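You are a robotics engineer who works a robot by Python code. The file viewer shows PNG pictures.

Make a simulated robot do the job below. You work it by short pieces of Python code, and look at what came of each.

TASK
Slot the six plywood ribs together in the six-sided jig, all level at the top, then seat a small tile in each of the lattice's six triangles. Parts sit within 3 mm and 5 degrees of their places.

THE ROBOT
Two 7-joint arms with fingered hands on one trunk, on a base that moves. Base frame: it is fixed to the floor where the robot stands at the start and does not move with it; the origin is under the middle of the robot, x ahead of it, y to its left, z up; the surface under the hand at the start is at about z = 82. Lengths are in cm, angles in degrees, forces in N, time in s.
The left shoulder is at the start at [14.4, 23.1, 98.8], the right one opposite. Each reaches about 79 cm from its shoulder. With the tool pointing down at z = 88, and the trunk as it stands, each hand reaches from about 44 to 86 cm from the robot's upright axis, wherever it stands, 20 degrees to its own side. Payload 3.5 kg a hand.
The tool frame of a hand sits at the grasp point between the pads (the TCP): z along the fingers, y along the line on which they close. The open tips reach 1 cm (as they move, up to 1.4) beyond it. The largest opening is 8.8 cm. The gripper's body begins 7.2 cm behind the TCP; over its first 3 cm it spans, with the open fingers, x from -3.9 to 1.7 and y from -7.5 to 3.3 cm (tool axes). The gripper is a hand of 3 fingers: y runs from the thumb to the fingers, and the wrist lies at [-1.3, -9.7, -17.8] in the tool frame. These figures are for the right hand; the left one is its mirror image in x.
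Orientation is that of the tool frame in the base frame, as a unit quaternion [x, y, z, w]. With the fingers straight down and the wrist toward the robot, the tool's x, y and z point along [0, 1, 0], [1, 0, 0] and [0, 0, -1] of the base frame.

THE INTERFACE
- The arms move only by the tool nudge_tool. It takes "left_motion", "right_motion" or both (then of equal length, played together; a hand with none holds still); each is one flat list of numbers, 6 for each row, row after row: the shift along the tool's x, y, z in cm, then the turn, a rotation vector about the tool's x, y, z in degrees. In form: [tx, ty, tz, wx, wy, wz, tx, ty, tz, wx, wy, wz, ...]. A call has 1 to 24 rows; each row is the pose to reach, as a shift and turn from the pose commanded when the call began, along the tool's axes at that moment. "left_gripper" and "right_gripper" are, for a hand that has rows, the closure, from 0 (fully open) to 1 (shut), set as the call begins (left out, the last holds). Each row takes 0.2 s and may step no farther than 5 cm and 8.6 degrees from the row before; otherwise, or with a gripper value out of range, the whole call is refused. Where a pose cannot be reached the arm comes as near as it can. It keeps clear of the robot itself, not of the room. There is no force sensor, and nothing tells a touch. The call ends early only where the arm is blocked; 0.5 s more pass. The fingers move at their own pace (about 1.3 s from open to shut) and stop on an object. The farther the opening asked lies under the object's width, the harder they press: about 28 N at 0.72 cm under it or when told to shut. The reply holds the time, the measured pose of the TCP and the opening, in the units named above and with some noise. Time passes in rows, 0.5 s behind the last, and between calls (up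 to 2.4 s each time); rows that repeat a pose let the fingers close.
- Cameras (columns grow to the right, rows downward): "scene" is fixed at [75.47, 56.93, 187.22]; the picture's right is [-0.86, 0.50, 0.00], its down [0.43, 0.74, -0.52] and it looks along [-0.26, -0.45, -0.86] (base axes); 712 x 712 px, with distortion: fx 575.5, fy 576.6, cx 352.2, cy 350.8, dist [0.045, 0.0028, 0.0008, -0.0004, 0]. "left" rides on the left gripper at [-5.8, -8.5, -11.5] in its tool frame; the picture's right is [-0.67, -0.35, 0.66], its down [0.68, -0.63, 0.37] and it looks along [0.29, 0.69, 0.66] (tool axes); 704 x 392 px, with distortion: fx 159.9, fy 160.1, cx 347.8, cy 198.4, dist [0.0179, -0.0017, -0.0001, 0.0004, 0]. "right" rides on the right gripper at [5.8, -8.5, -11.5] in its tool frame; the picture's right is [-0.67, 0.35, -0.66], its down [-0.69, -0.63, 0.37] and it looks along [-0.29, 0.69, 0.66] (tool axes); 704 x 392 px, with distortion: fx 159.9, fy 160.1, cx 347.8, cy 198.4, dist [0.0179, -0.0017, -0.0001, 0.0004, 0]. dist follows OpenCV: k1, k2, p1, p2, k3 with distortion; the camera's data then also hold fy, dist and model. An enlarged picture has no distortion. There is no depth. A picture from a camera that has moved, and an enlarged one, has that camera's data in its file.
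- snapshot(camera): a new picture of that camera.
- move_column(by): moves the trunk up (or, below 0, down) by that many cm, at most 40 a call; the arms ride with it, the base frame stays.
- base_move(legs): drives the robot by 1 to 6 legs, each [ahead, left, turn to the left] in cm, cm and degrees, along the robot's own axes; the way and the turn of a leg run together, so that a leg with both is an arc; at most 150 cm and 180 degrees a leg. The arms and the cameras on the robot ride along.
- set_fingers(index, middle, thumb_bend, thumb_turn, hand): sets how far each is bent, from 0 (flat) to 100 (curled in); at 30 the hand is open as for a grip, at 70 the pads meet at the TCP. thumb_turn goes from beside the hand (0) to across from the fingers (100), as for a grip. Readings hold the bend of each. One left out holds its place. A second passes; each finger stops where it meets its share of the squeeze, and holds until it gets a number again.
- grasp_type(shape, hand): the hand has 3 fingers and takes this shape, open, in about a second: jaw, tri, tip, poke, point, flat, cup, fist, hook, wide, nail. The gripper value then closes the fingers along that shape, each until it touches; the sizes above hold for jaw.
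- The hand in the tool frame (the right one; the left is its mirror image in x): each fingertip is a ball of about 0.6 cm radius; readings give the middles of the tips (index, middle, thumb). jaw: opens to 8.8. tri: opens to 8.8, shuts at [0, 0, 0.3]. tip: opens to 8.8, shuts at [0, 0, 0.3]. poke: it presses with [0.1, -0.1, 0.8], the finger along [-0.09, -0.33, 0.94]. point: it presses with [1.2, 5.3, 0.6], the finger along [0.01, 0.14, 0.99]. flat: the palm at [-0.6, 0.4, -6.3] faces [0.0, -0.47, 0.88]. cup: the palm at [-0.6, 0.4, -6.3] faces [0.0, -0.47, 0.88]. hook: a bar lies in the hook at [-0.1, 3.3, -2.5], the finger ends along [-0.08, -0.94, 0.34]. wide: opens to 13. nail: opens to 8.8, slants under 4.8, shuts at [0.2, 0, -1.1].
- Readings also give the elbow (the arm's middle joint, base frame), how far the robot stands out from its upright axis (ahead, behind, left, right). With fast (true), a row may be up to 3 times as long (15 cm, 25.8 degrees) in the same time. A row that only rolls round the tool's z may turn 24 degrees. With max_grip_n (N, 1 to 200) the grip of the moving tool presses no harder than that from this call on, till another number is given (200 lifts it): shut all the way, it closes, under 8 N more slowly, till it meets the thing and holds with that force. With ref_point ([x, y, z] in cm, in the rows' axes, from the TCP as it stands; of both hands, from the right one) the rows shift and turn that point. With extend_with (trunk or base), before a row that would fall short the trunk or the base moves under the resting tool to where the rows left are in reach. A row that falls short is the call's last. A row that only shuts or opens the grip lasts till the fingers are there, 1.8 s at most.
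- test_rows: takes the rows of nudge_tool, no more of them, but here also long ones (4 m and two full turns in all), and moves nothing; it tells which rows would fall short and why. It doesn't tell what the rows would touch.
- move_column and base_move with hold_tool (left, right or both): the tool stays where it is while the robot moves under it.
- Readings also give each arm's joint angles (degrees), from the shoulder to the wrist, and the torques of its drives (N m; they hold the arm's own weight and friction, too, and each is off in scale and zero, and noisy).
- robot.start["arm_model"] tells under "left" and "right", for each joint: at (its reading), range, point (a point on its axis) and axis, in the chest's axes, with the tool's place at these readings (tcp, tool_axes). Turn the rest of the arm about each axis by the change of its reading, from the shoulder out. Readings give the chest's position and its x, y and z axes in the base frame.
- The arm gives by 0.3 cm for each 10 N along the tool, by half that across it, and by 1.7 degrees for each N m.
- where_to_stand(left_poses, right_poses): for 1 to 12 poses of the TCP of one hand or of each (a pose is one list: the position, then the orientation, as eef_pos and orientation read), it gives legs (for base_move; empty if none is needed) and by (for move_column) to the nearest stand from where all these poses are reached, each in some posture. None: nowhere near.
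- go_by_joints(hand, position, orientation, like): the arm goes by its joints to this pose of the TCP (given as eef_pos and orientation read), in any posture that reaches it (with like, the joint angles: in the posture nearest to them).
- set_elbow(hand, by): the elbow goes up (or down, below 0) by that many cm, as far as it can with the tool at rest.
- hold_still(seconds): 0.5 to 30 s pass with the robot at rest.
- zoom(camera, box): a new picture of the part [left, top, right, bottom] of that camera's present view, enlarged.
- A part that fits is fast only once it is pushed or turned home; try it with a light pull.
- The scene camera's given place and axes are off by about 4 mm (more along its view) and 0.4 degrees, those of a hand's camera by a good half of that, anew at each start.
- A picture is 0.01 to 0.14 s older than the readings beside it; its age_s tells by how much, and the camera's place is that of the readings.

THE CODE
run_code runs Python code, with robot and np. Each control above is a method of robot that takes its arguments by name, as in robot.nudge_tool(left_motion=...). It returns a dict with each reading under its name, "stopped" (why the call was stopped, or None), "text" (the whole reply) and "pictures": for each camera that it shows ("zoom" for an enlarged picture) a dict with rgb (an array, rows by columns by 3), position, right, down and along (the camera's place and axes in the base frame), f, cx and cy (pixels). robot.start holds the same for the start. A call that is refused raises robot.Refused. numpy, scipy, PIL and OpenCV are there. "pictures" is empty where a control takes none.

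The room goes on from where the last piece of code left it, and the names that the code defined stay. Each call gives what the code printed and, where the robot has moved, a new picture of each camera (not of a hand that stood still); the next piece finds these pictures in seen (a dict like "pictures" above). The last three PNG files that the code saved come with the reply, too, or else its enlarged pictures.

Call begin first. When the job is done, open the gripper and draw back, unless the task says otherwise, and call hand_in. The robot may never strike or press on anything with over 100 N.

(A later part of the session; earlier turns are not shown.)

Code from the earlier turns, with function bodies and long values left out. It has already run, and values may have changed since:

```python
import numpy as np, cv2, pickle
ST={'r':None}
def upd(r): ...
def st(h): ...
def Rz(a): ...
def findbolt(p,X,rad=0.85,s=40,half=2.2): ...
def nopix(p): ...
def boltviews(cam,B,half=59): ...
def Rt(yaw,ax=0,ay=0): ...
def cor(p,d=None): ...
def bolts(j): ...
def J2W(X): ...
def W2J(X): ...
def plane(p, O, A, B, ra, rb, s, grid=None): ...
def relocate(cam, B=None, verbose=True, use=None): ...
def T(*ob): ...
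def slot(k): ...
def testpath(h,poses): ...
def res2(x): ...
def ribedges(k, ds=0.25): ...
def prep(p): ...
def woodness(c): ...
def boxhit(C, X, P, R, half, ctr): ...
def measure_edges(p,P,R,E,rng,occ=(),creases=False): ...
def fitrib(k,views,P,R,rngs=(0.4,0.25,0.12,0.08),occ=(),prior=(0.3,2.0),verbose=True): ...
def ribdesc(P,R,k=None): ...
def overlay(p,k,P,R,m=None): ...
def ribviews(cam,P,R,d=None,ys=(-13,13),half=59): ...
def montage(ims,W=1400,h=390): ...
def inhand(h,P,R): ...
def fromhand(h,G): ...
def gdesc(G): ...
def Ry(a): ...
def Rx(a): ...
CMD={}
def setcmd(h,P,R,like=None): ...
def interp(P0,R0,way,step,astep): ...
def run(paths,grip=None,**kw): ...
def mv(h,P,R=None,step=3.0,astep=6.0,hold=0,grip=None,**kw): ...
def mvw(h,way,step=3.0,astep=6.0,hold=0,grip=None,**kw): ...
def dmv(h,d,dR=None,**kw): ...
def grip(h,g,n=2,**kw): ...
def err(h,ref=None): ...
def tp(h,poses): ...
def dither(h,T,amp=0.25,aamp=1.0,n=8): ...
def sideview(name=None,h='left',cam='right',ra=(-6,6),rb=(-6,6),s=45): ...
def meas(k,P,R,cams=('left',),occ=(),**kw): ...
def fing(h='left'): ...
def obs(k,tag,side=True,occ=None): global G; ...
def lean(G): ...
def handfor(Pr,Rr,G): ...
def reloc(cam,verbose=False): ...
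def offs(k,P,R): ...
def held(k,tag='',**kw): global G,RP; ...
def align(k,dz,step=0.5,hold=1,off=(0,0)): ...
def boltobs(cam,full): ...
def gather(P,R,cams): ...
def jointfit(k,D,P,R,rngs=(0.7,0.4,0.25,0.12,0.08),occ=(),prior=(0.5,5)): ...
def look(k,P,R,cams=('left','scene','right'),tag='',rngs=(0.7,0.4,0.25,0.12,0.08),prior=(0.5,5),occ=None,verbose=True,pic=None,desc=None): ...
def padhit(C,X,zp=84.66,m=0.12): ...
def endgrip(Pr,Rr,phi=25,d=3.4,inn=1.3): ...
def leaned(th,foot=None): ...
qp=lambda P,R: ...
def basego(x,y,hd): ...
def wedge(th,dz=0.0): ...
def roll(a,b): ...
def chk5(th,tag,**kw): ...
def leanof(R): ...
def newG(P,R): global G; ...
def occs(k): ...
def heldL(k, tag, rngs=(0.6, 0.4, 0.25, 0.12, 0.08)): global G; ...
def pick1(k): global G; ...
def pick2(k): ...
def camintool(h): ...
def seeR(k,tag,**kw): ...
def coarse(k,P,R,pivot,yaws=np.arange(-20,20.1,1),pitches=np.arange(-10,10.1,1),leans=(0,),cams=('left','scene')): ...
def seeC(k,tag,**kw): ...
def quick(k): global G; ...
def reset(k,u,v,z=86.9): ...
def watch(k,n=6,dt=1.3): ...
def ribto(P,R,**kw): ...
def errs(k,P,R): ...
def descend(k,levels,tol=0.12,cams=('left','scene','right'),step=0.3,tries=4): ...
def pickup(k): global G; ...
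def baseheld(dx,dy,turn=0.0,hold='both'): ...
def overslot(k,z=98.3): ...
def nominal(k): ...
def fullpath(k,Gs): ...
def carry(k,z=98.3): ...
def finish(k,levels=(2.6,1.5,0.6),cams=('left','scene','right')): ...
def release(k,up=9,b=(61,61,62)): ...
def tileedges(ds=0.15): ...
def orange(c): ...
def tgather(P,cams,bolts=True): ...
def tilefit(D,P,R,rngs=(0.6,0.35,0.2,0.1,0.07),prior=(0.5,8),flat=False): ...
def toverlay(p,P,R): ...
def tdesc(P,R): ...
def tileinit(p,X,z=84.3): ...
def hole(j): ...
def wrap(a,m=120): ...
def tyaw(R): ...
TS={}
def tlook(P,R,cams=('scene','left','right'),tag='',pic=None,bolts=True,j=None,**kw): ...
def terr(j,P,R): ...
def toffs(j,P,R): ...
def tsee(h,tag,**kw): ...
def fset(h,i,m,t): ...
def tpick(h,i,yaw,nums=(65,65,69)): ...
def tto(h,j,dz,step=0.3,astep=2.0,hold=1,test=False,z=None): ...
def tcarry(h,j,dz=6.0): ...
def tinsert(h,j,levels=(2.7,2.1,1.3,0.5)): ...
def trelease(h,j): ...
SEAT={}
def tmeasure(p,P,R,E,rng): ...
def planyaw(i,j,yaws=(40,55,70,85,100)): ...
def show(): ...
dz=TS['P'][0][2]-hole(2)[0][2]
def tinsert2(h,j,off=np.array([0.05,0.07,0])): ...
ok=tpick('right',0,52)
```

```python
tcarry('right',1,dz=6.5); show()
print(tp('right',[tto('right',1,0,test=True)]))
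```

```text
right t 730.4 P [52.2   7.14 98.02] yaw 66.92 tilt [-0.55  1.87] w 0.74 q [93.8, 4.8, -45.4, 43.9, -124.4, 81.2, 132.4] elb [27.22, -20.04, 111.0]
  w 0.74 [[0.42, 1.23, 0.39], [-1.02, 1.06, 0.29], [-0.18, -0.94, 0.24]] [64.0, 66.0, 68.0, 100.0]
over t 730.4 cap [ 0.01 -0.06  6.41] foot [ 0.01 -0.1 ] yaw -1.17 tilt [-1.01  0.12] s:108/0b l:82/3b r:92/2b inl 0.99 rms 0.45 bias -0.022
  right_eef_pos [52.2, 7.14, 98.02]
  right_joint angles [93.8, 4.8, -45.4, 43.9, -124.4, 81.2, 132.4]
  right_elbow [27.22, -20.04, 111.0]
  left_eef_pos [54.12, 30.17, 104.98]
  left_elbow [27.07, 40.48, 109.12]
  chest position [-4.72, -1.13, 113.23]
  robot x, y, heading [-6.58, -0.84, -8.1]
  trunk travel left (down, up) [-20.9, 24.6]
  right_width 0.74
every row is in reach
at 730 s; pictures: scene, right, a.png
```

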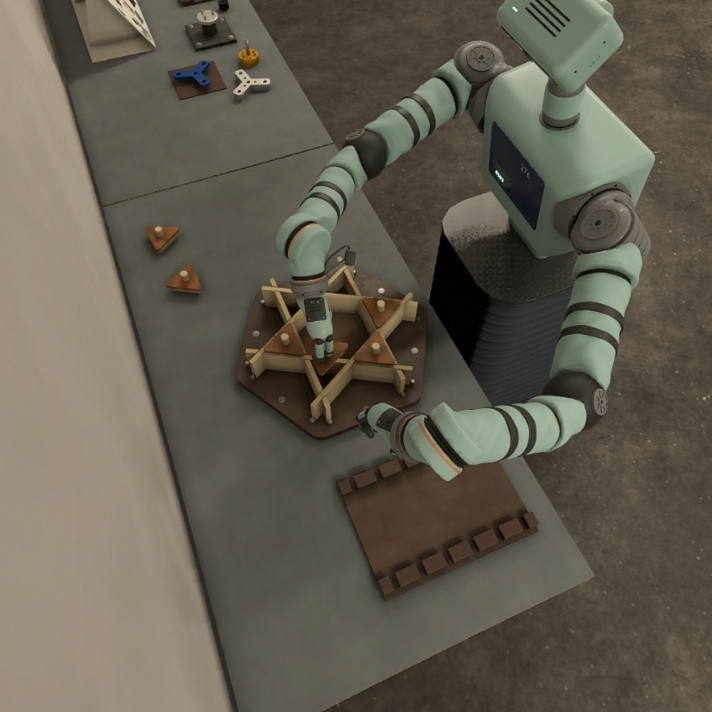

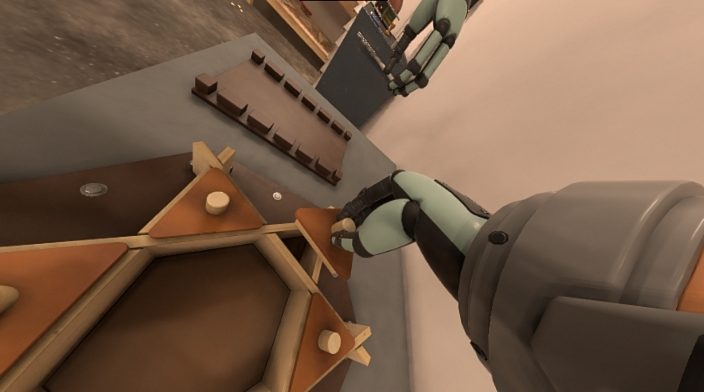

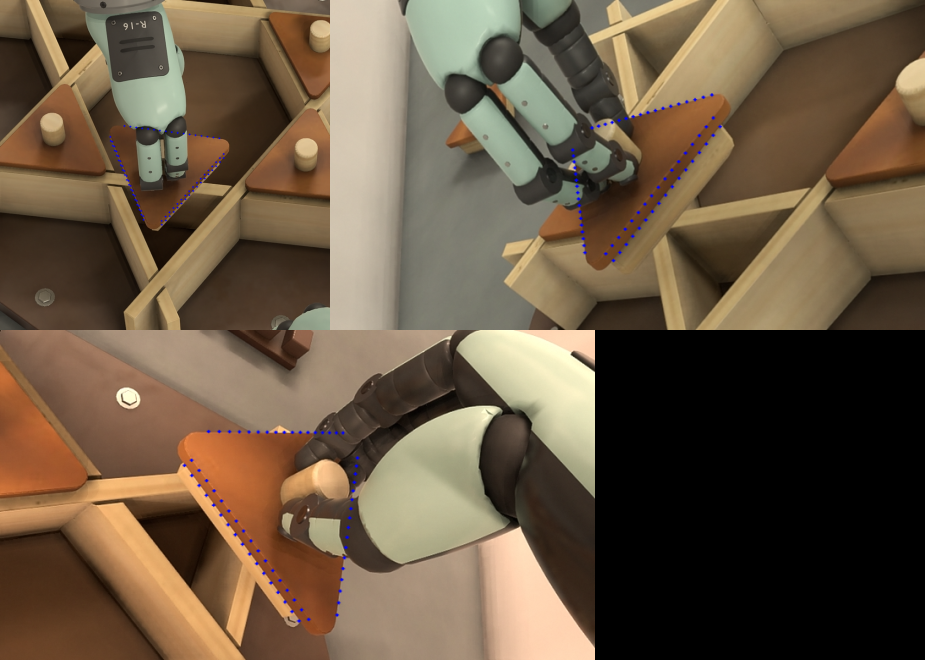

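```python
ok=tinsert2('right',1,off=np.array([0.03,0.04,0])); print(ok); fing('right'); show()
```

```text
3.4 t 732.0 cap [0.01 0.12 3.54] foot [-0.01  0.12] yaw -0.28 tilt [-0.08  0.3 ] s:105/0b l:93/3b r:92/2b inl 0.97 rms 0.58 bias -0.022
2.7 t 733.2 cap [ 0.1  -0.1   2.64] foot [ 0.12 -0.11] yaw 0.21 tilt [-0.2  -0.32] s:103/0b l:90/3b r:92/2b inl 0.99 rms 0.46 bias -0.025
2.35 t 734.2 cap [0.03 0.04 2.28] foot [0.05 0.03] yaw 0.22 tilt [-0.21 -0.38] s:100/0b l:91/3b r:92/2b inl 0.99 rms 0.45 bias -0.026
1.3 t 735.5 cap [0.   0.07 1.42] foot [0.01 0.06] yaw 0.32 tilt [-0.19 -0.18] s:100/0b l:91/3b r:92/3b inl 0.96 rms 0.89 bias -0.018
0.6 t 736.8 cap [0.04 0.04 0.61] foot [0.05 0.04] yaw 0.20 tilt [ 0.07 -0.27] s:101/0b l:91/3b r:92/3b inl 1.00 rms 0.50 bias -0.028
0 t 737.9 cap [-0.    0.12  0.03] foot [-0.    0.11] yaw 0.06 tilt [-0.07 -0.09] s:96/0b l:89/3b r:92/3b inl 1.00 rms 0.47 bias -0.026
True
  w 0.76 [[0.42, 1.23, 0.39], [-1.02, 1.06, 0.29], [-0.18, -0.94, 0.24]] [64.0, 66.0, 68.0, 100.0]
  right_eef_pos [52.21, 7.21, 91.44]
  right_joint angles [87.4, 2.4, -45.9, 41.7, -123.6, 74.5, 128.7]
  right_elbow [26.78, -20.13, 107.34]
  left_eef_pos [54.09, 30.22, 104.99]
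  left_elbow [27.07, 40.48, 109.12]
  chest position [-4.75, -1.1, 113.24]
  robot x, y, heading [-6.58, -0.84, -8.1]
  trunk travel left (down, up) [-20.9, 24.6]
  right_width 0.76
at 738 s; pictures: scene, right, a.png
```

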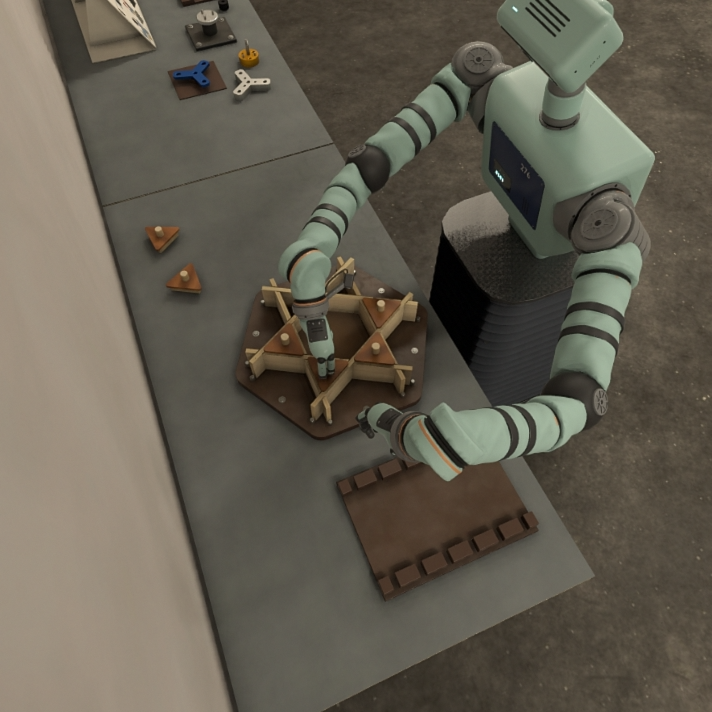

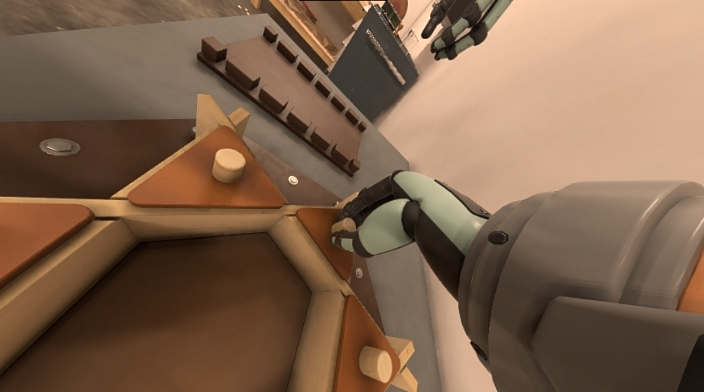

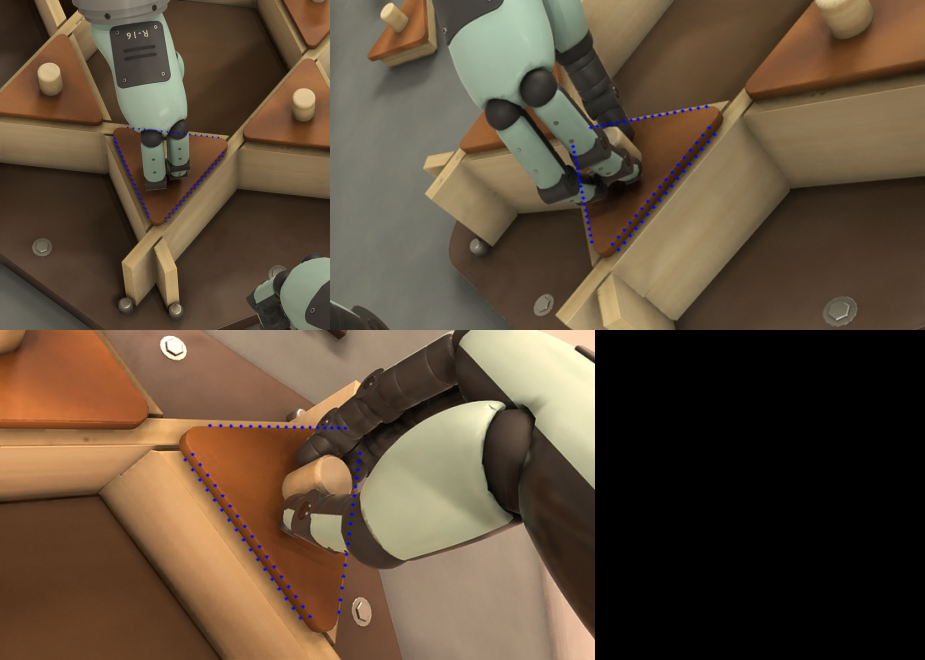

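```python
trelease('right',1)
mv('right',np.array([52,-18,103.]),Rt(55),step=2.5)
print(W2J(np.array([-6.58,-0.84,0])))
baseheld(4.0,-12,0); show()
print(W2J(np.r_[ST['r']['robot x, y, heading'][:2],0]))
planyaw(3,4,yaws=(25,40,55,70)); planyaw(4,5,yaws=(25,40,55,70))
```

```text
w 3.08 [[0.51, 2.16, 0.28], [-0.9, 2.14, 0.3], [-0.31, -2.33, 0.25]] [56.0, 56.0, 54.0, 100.0]
free t 741.7 cap [0.07 0.13 0.03] foot [0.06 0.14] yaw 0.00 tilt [0.04 0.07] s:107/0b l:128/3b r:134/3b inl 1.00 rms 0.43 bias -0.019
[-52.088  -7.299   0.   ]
None [-5.07, -13.46, -8.3]
  right_eef_pos [52.18, -17.74, 102.96]
  right_joint angles [85.7, 28.7, -43.3, 78.7, -131.9, 91.9, 149.9]
  right_elbow [28.89, -45.64, 110.56]
  left_eef_pos [54.28, 30.4, 105.03]
  left_elbow [27.27, 31.15, 112.23]
  chest position [-2.47, -13.31, 113.18]
  robot x, y, heading [-5.07, -13.44, -8.3]
  trunk travel left (down, up) [-20.9, 24.6]
  right_width 2.86
[-48.867 -19.574   0.   ]
3 4 turn -0 [(25, ' row 2, 4 (row 2: the arm is stretched; short b'), (40, ' row 1, 2, 3, 5 (row 1: the arm is stretched; s'), (55, ' row 1, 2, 3 (row 1: the arm is stretched; shor'), (70, ' row 1, 2, 3, 4 (row 1: the arm is stretched; s')]
4 5 turn -7 [(25, ' row 1, 2, 3, 4, 5 (row 1: the arm is stretched'), (40, ' row 1, 2, 3, 4, 5 (row 1: the arm is stretched'), (55, ' row 1, 2, 3, 4 (row 1: the arm is stretched; s'), (70, ' row 1, 2, 3, 4 (row 1: the arm is stretched; s')]
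at 749 s; pictures: scene, right, a.png
```

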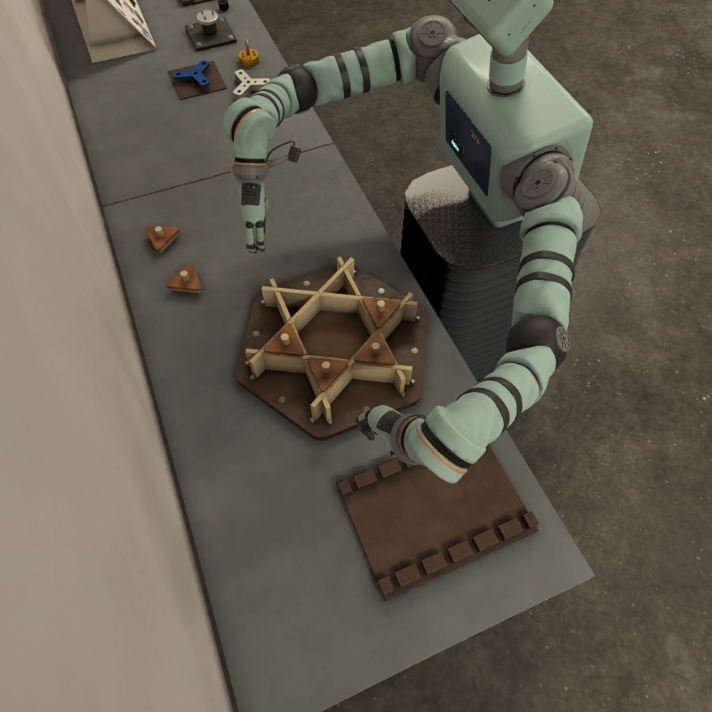

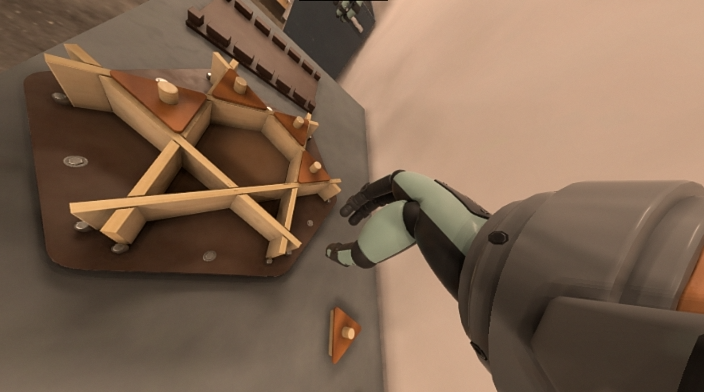

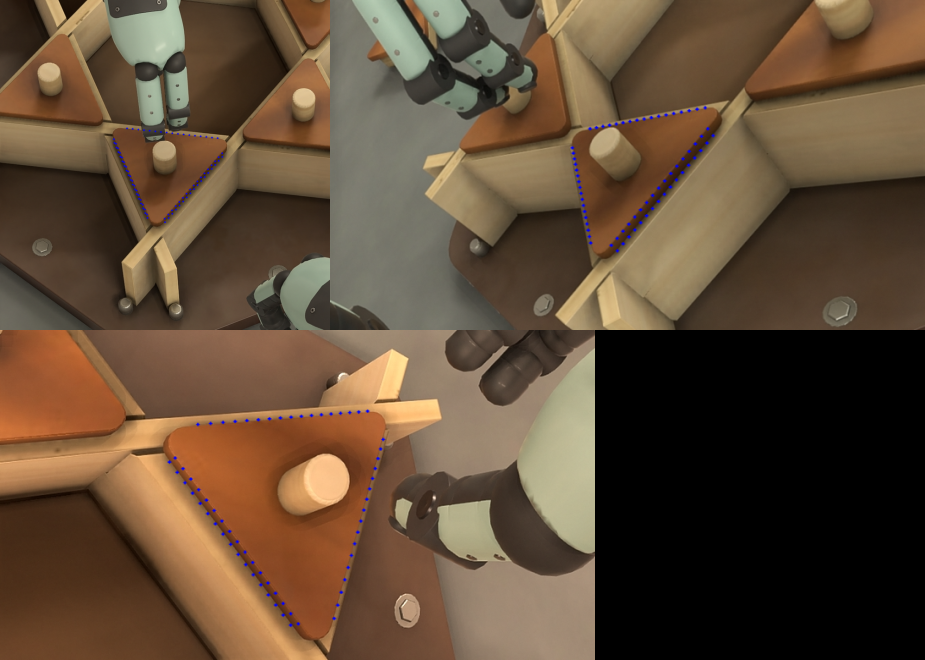

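```python
r=upd(robot.move_column(by=-10,hold_tool='both')); print(r['stopped']); upd(robot.hold_still(seconds=0.8))
baseheld(2.0,0,0); show()
print(W2J(np.r_[ST['r']['robot x, y, heading'][:2],0]))
planyaw(3,4,yaws=(25,40,55,70)); planyaw(4,5,yaws=(25,40,55,70))
```

```text
None
None [-2.95, -13.34, -8.1]
  right_eef_pos [52.2, -17.74, 103.13]
  right_joint angles [94.9, 33.3, -40.8, 87.2, -131.9, 100.4, 154.9]
  right_elbow [32.94, -47.34, 107.14]
  left_eef_pos [54.27, 30.4, 104.93]
  left_elbow [27.87, 33.21, 109.32]
  chest position [1.73, -14.0, 107.05]
  robot x, y, heading [-2.96, -13.34, -8.1]
  trunk travel left (down, up) [-15.3, 30.2]
  right_width 2.86
[-46.79  -19.185   0.   ]
3 4 turn -0 [(25, ' row 4, 5 (row 4: joint 5, 7 at its end (1 is a'), (40, ' row 4, 5 (row 4: joint 1, 7 at its end (1 is a'), (55, 'ok'), (70, ' row 1, 2, 3 (row 1: the arm is stretched; shor')]
4 5 turn -7 [(25, ' row 4, 5 (row 4: joint 5, 7 at its end (1 is a'), (40, 'ok'), (55, ' row 1, 2, 3 (row 1: the arm is stretched; shor'), (70, ' row 1, 2, 3, 4 (row 1: the arm is stretched; s')]
at 754 s; pictures: scene
```

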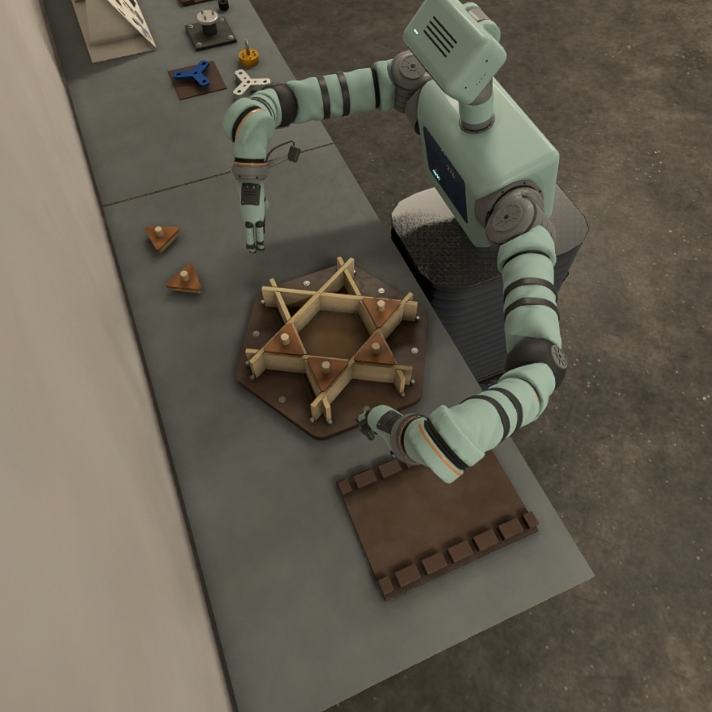

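```python
planyaw(4,4,yaws=(20,30,40,48)); planyaw(3,5,yaws=(20,30,40,48,55))
for j in (4,5):
    c,y=hole(j)
    print(j,[(yw,tp('right',[(c+[0,0,7.8],Rt(yw)),(c+[0,0,1.2],Rt(yw))])[:5]) for yw in (30,45,60,75,90,105,120)])
```

```text
4 4 turn 53 [(20, 'ok'), (30, 'ok'), (40, 'ok'), (48, ' row 1, 2, 3 (row 1: the arm is stretched; shor')]
3 5 turn 60 [(20, 'ok'), (30, 'ok'), (40, 'ok'), (48, 'ok'), (55, 'ok')]
4 [(30, 'right'), (45, 'every'), (60, 'every'), (75, 'every'), (90, 'every'), (105, 'every'), (120, 'every')]
5 [(30, 'right'), (45, 'every'), (60, 'every'), (75, 'every'), (90, 'every'), (105, 'every'), (120, 'every')]
at 754 s; pictures: scene
```

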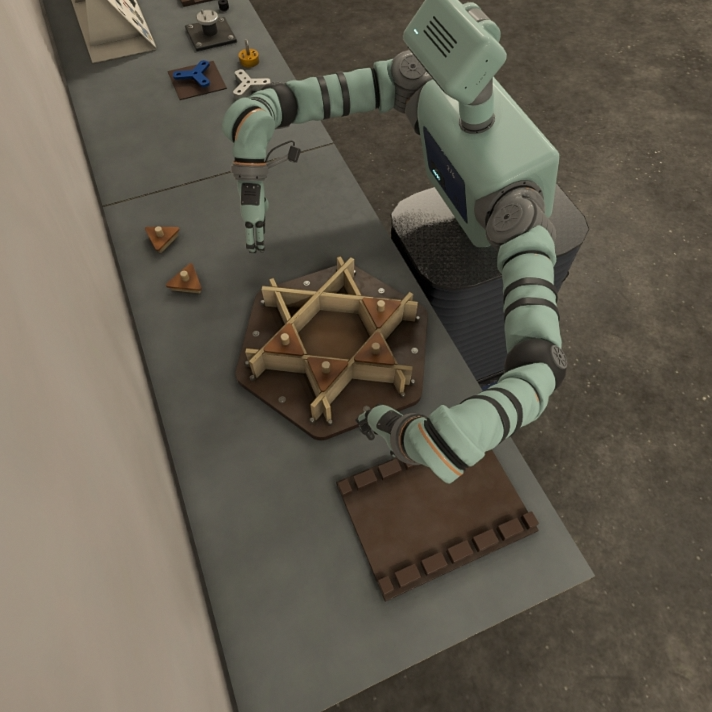

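```python
ok=tpick('right',4,32); print(ok); show()
```

```text
table t 759.1 P [ 66.75 -47.35  84.33] yaw 58.90 tilt [-0.  0.] s:116/0b r:122/0b inl 0.99 rms 0.40 bias -0.020
  w 0.74 [[0.63, 1.2, 0.34], [-0.89, 1.09, 0.46], [-0.12, -0.91, 0.25]] [65.0, 65.0, 67.0, 100.0]
closed t 763.9 P [ 66.74 -47.23  84.43] yaw 60.33 tilt [-0.51  1.11] s:95/0b l:53/0b r:98/0b inl 1.00 rms 0.29 bias -0.023
  w 0.74 [[0.63, 1.2, 0.34], [-0.89, 1.09, 0.46], [-0.12, -0.91, 0.25]] [64.0, 65.0, 67.0, 100.0]
up 1 t 766.0 P [ 66.71 -47.18  85.28] yaw 60.68 tilt [0.4  2.97] s:95/0b l:53/0b r:100/0b inl 1.00 rms 0.44 bias -0.018
in hand [0.012 0.149 1.347]
True
  right_eef_pos [66.7, -47.28, 86.47]
  right_joint angles [81.6, 40.7, -36.5, 42.4, -123.5, 77.9, 126.2]
  right_elbow [30.14, -52.53, 101.95]
  left_eef_pos [54.28, 30.39, 104.93]
  left_elbow [28.13, 33.16, 109.16]
  chest position [1.73, -14.15, 107.01]
  robot x, y, heading [-2.96, -13.34, -8.1]
  trunk travel left (down, up) [-15.3, 30.2]
  right_width 0.74
at 766 s; pictures: scene, right, a.png
```

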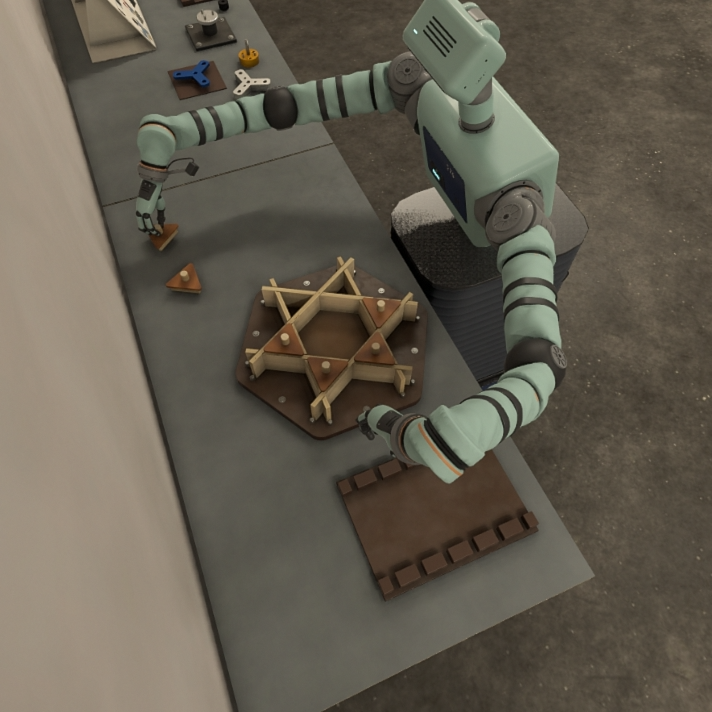

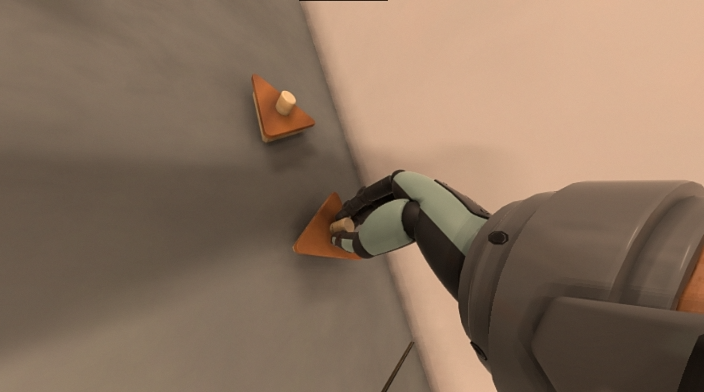

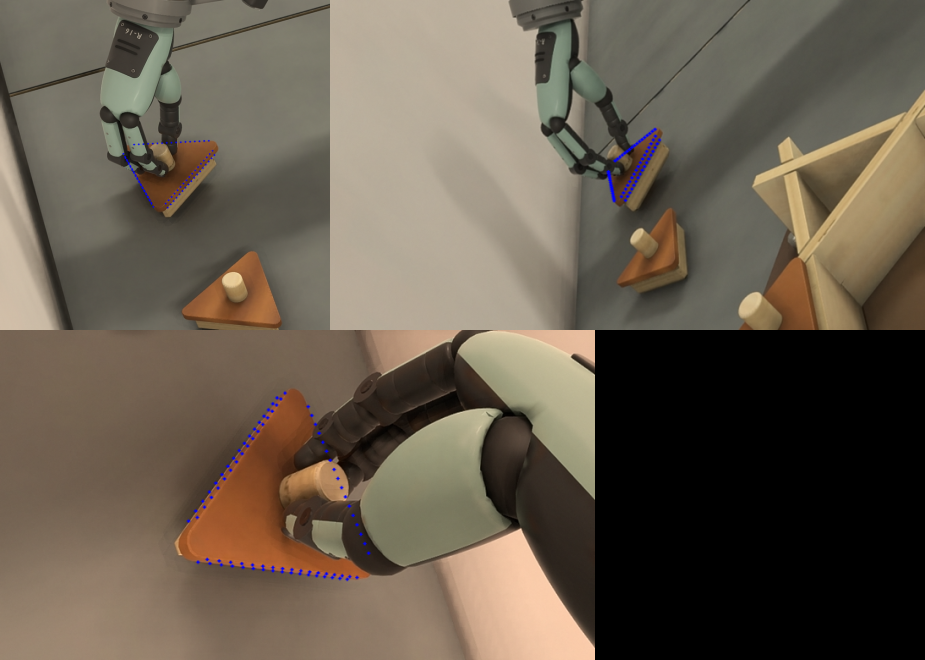

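```python
tcarry('right',4,dz=6.5); show()
print(tp('right',[tto('right',4,0,test=True)]))
```

```text
right t 777.5 P [39.64 -9.1  97.85] yaw 83.73 tilt [-2.27 -1.71] w 0.73 q [87.8, 25.5, -43.3, 105.6, -127.3, 95.9, 150.2] elb [32.92, -44.37, 101.84]
  w 0.73 [[0.63, 1.2, 0.34], [-0.89, 1.09, 0.46], [-0.12, -0.91, 0.25]] [64.0, 65.0, 67.0, 100.0]
over t 777.5 cap [ 0.04 -0.39  6.25] foot [-0.09 -0.38] yaw 0.47 tilt [0.26 3.27] s:49/0b l:103/3b r:78/2b inl 0.82 rms 1.46 bias 0.065
  right_eef_pos [39.64, -9.1, 97.85]
  right_joint angles [87.8, 25.5, -43.3, 105.6, -127.3, 95.9, 150.2]
  right_elbow [32.92, -44.37, 101.84]
  left_eef_pos [54.28, 30.4, 104.92]
  left_elbow [27.95, 32.93, 109.48]
  chest position [1.77, -13.92, 106.96]
  robot x, y, heading [-2.96, -13.34, -8.1]
  trunk travel left (down, up) [-15.3, 30.2]
  right_width 0.73
every row is in reach
at 778 s; pictures: scene, right, a.png
```

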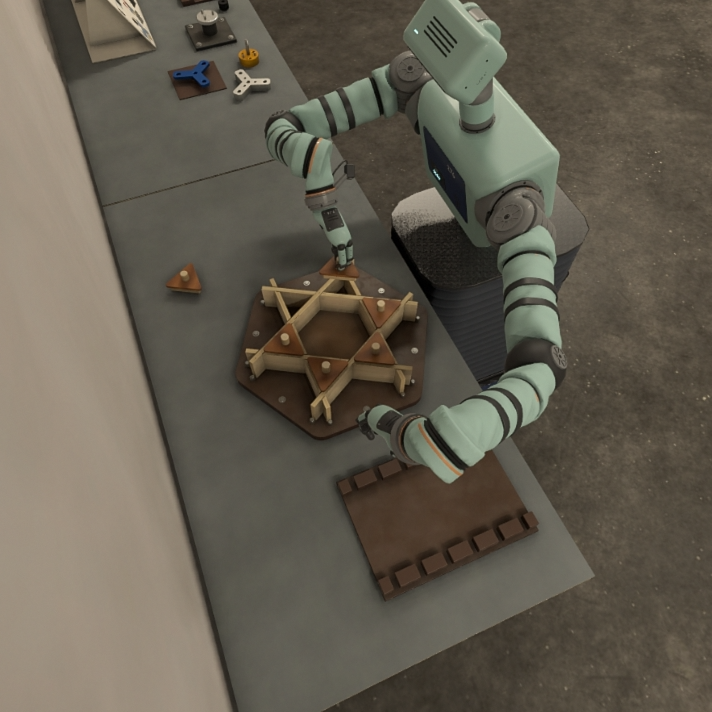

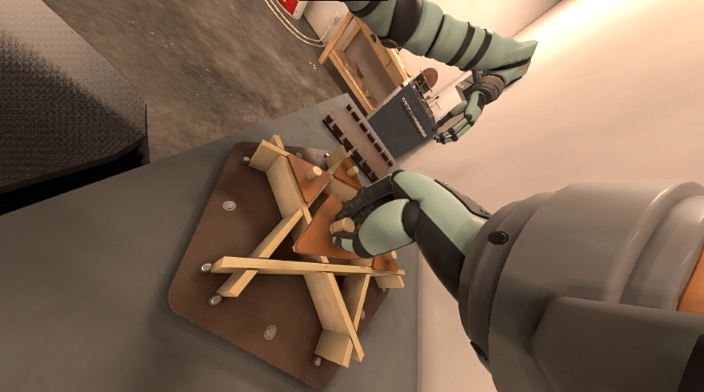

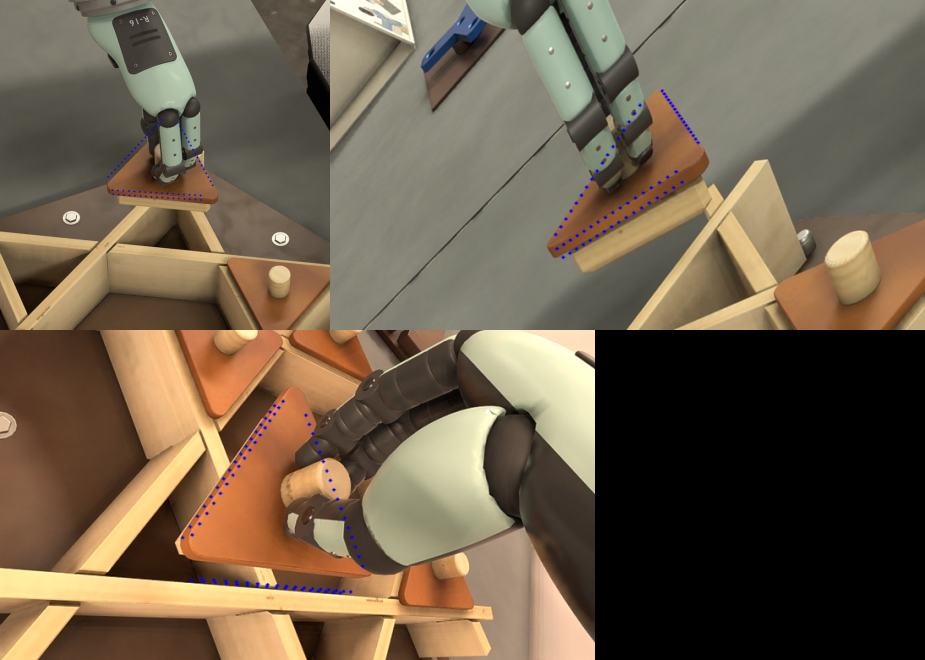

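```python
c,y=hole(4)
def setG(h,P,R):
    TS['P']=(P,R); Pc,Rc=CMD[h]; TS['G']=(Rc.T@(P-Pc),Rc.T@R)
G_bad=TS['G']; Pb,Rb=TS['P']
print(G_bad[0], CMD['right'][1].T@(Pb-CMD['right'][0]))
out=tlook(c+[0,0,6.4],Rz(tyaw(Rb)),j=4,pic='a.png',tag='re',rngs=(0.3,0.2,0.12,0.08))
print(type(out),len(out))
```

```text
[-0.062 -0.239  1.579] [-0.062 -0.239  1.579]
re t 777.5 cap [-0.    0.11  6.4 ] foot [-0.03  0.09] yaw 0.31 tilt [-0.47  0.58] s:91/0b l:110/3b r:98/2b inl 0.99 rms 0.64 bias -0.021
<class 'tuple'> 2
at 778 s; pictures: a.png
```

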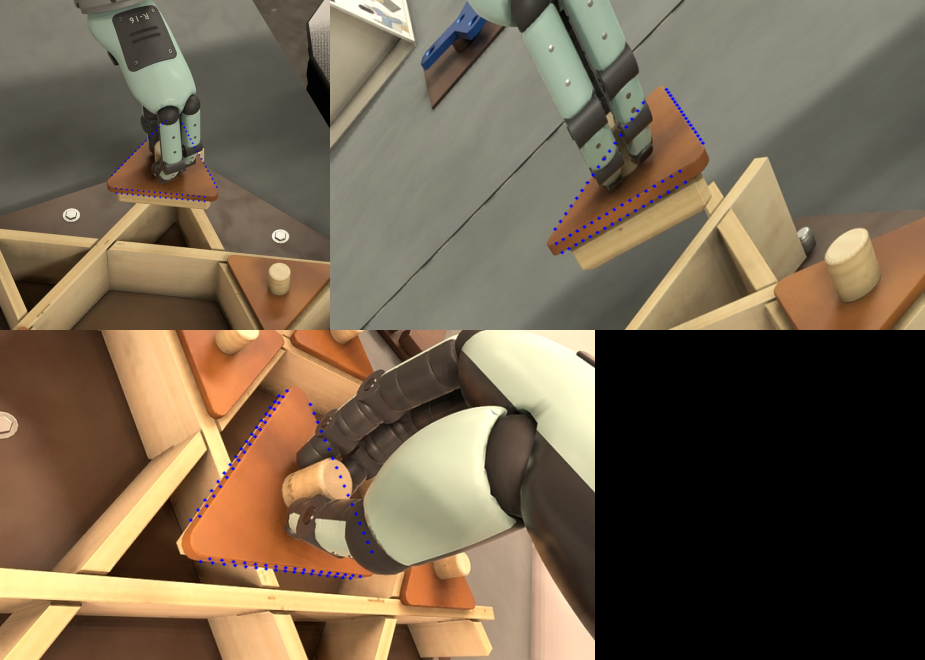

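```python
setG('right',*out)
def tinsert3(h,j,off=np.array([0.03,0.06,0])):
    c=hole(j)[0]
    def see(tag,**k): tsee(h,tag,j=j,rngs=(0.25,0.15,0.1,0.08),**k)
    tto(h,j,3.6,step=0.6); see('3.6')
    for k in range(4):
        tto(h,j,2.7,step=0.25,astep=1.5,hold=2); see('2.7')
        P,R=TS['P']; tl=np.degrees(np.arccos(min(1,R[2,2]))); ye=wrap(tyaw(R)-hole(j)[1])
        if tl<0.8 and abs(ye)<0.7 and np.abs((P-c)[:2]).max()<0.2: break
    else:
        print('not steady'); return False
    d=c+off-TS['P'][0]; d[2]+=2.35
    dmv(h,d,step=0.2,hold=1); see('2.35')
    e=(c+off-TS['P'][0]); 
    if np.abs(e[:2]).max()>0.08:
        dmv(h,np.r_[e[:2]*0.7,0],step=0.2,hold=1); see('2.35')
    for lv in (1.3,0.6):
        dmv(h,np.array([0,0,c[2]+lv-TS['P'][0][2]]),step=0.2,hold=1); see(str(lv),pic='a.png')
        P,R=TS['P']; tl=np.degrees(np.arccos(min(1,R[2,2])))
        if tl>2.5 or P[2]-c[2]>lv+0.25: print('HUNG'); return False
    dmv(h,np.array([0,0,c[2]-0.05-TS['P'][0][2]]),step=0.2,hold=1); see('0',pic='a.png')
    return TS['P'][0][2]-c[2]<0.15
ok=tinsert3('right',4); print(ok); fing('right'); show()
```

```text
3.6 t 778.9 cap [ 0.08 -0.1   3.51] foot [ 0.12 -0.03] yaw -0.22 tilt [ 1.66 -1.23] s:76/0b l:108/3b r:92/2b inl 0.95 rms 0.89 bias 0.020
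2.7 t 780.2 cap [0.04 0.01 2.73] foot [ 0.05 -0.01] yaw 0.02 tilt [-0.38 -0.21] s:79/0b l:108/3b r:94/2b inl 0.95 rms 0.82 bias -0.001
2.35 t 781.1 cap [-0.01  0.06  2.39] foot [-0.01  0.05] yaw 0.02 tilt [-0.26 -0.15] s:72/0b l:108/3b r:83/2b inl 0.98 rms 0.70 bias 0.006
1.3 t 783.0 cap [0.04 0.17 1.26] foot [-0.07  0.14] yaw 0.07 tilt [-0.59  2.85] s:88/0b l:101/3b r:98/2b inl 0.96 rms 0.73 bias -0.027
HUNG
False
  w 0.95 [[0.25, 1.43, 0.38], [-0.99, 1.27, 0.17], [-0.25, -1.04, 0.38]] [62.0, 65.0, 70.0, 100.0]
  right_eef_pos [39.51, -9.14, 92.73]
  right_joint angles [82.6, 24.9, -47.3, 106.8, -131.0, 92.5, 150.6]
  right_elbow [32.35, -44.4, 99.05]
  left_eef_pos [54.27, 30.38, 104.94]
  left_elbow [28.33, 32.63, 109.56]
  chest position [1.75, -13.95, 106.96]
  robot x, y, heading [-2.96, -13.34, -8.1]
  trunk travel left (down, up) [-15.3, 30.2]
  right_width 0.95
at 783 s; pictures: scene, right, a.png
```

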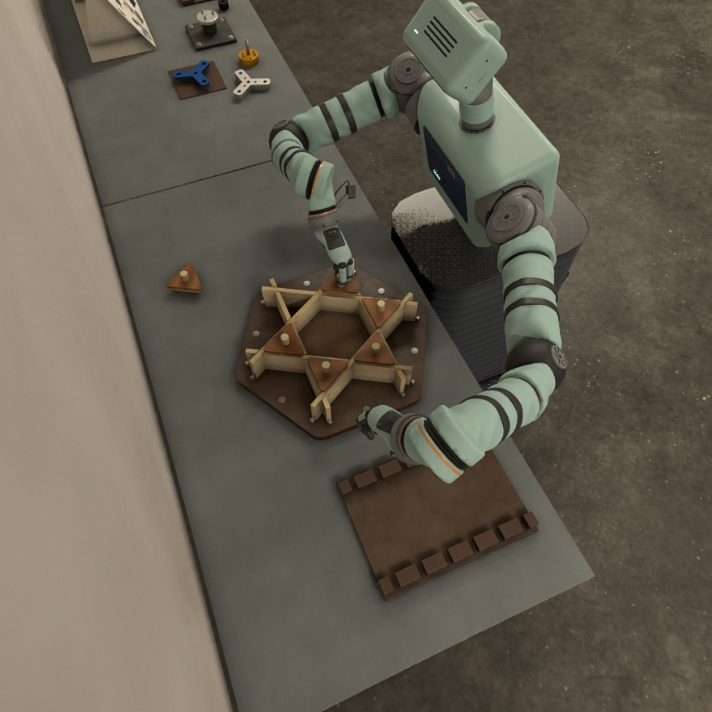

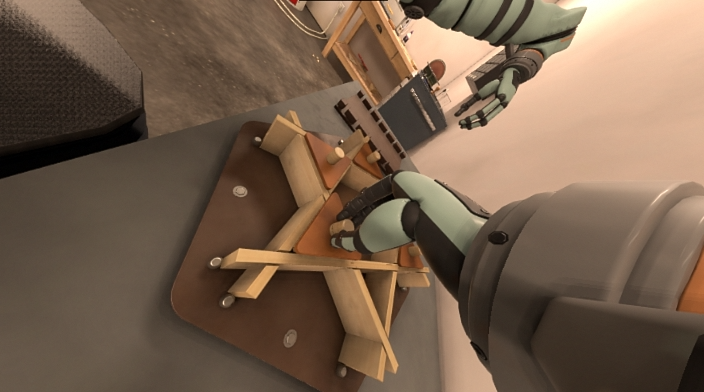

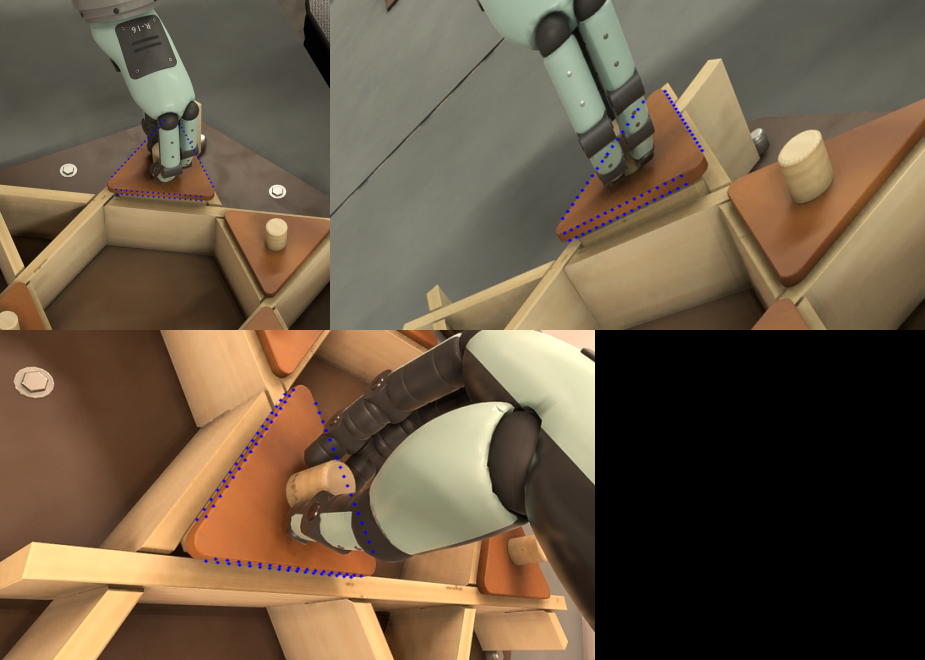

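```python
def see(tag,j,**k): tsee('right',tag,j=j,rngs=(0.25,0.15,0.1,0.08),**k)
dmv('right',np.array([0.1,-0.03,0.0]),step=0.1,hold=1); see('side',4); fing('right')
dmv('right',np.array([0,0,-0.35]),step=0.12,hold=1); see('0.9',4,pic='a.png'); fing('right'); st('right')
```

```text
side t 783.9 cap [ 0.   -0.01  1.28] foot [-0.12 -0.05] yaw -0.39 tilt [-0.97  3.25] s:88/0b l:104/3b r:96/2b inl 0.98 rms 0.73 bias -0.025
  w 0.87 [[0.56, 1.05, 0.28], [-0.94, 1.05, 0.25], [-0.1, -1.24, 0.24]] [65.0, 67.0, 67.0, 100.0]
0.9 t 784.8 cap [ 0.02 -0.01  0.9 ] foot [-0.08 -0.03] yaw -0.50 tilt [-0.67  2.73] s:89/0b l:107/3b r:92/2b inl 1.00 rms 0.59 bias -0.023
  w 0.87 [[0.56, 1.05, 0.28], [-0.94, 1.05, 0.25], [-0.1, -1.24, 0.24]] [65.0, 67.0, 67.0, 100.0]
right t 784.8 P [39.76 -9.13 92.48] yaw 83.37 tilt [-1.25 -1.76] w 0.87 q [82.1, 24.9, -47.6, 106.7, -131.2, 92.0, 150.4] elb [32.59, -44.86, 98.61]
at 785 s; pictures: scene, right, a.png
```

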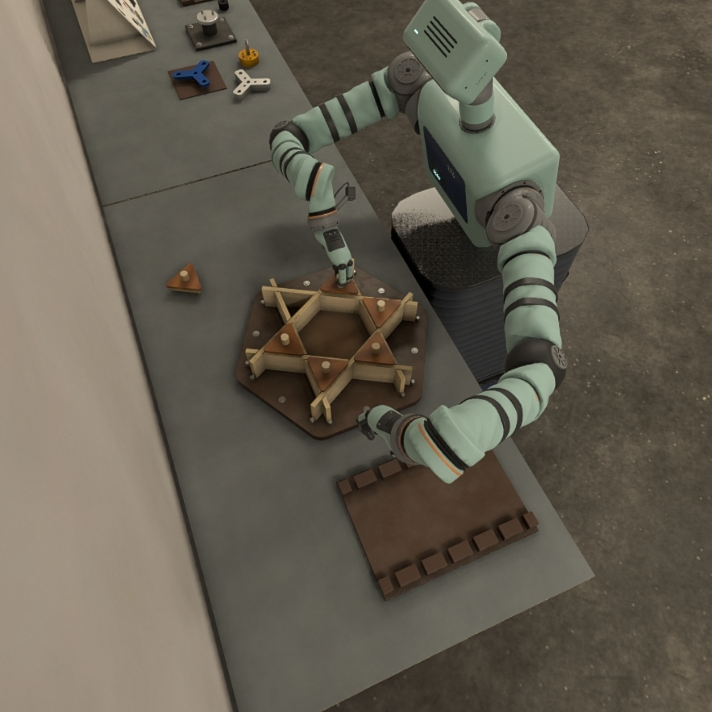

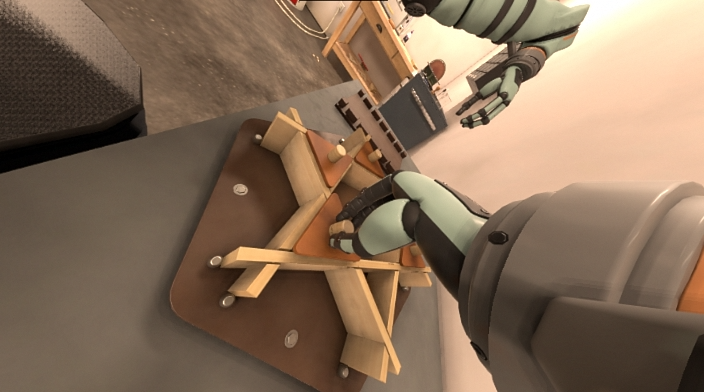

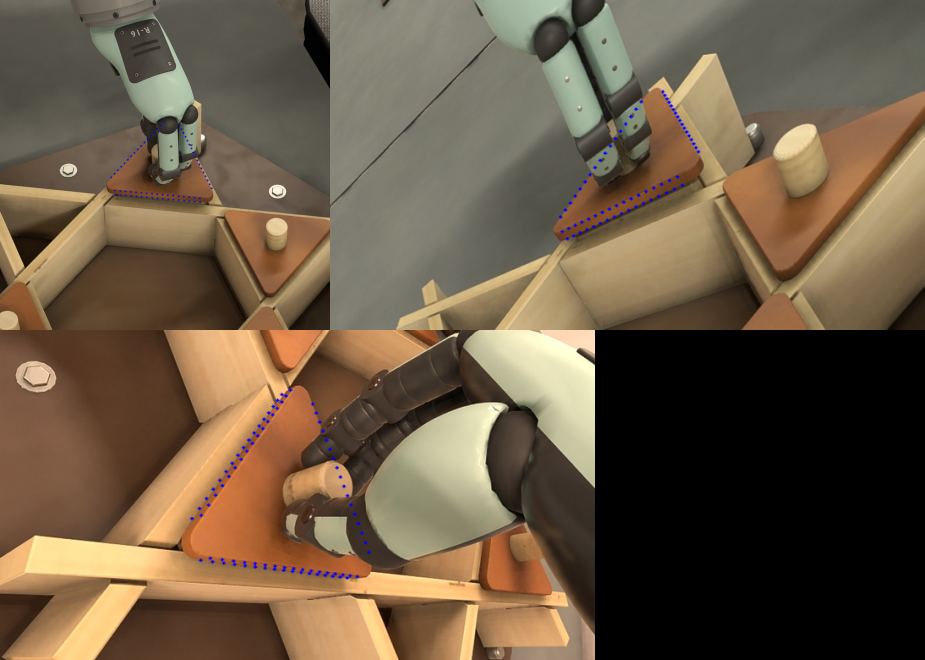

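```python
tto('right',4,0.5,step=0.15,astep=1.0,hold=1); see('0.5',4); fing('right')
c=hole(4)[0]; P,R=TS['P']
if P[2]-c[2]<0.75:
    dmv('right',np.array([0,0,c[2]-0.05-P[2]]),step=0.15,hold=1); see('0',4,pic='a.png'); fing('right'); st('right')
```

```text
0.5 t 785.8 cap [0.03 0.01 0.53] foot [-0.03  0.  ] yaw -0.68 tilt [-0.35  1.76] s:85/0b l:108/3b r:93/2b inl 0.96 rms 0.76 bias -0.031
  w 0.86 [[0.56, 1.05, 0.28], [-0.94, 1.05, 0.25], [-0.1, -1.24, 0.24]] [65.0, 67.0, 67.0, 100.0]
0 t 786.8 cap [ 0.03 -0.01  0.04] foot [ 0.03 -0.02] yaw -0.58 tilt [-0.36 -0.01] s:87/0b l:109/3b r:97/2b inl 1.00 rms 0.27 bias -0.015
  w 0.85 [[0.56, 1.05, 0.28], [-1.06, 0.99, 0.18], [-0.1, -1.24, 0.24]] [65.0, 67.0, 67.0, 100.0]
right t 786.8 P [39.6  -9.2  91.61] yaw 83.87 tilt [-1.82 -3.92] w 0.85 q [80.8, 25.2, -48.5, 108.5, -133.2, 90.4, 150.5] elb [31.91, -44.94, 98.0]
at 787 s; pictures: scene, right, a.png
```

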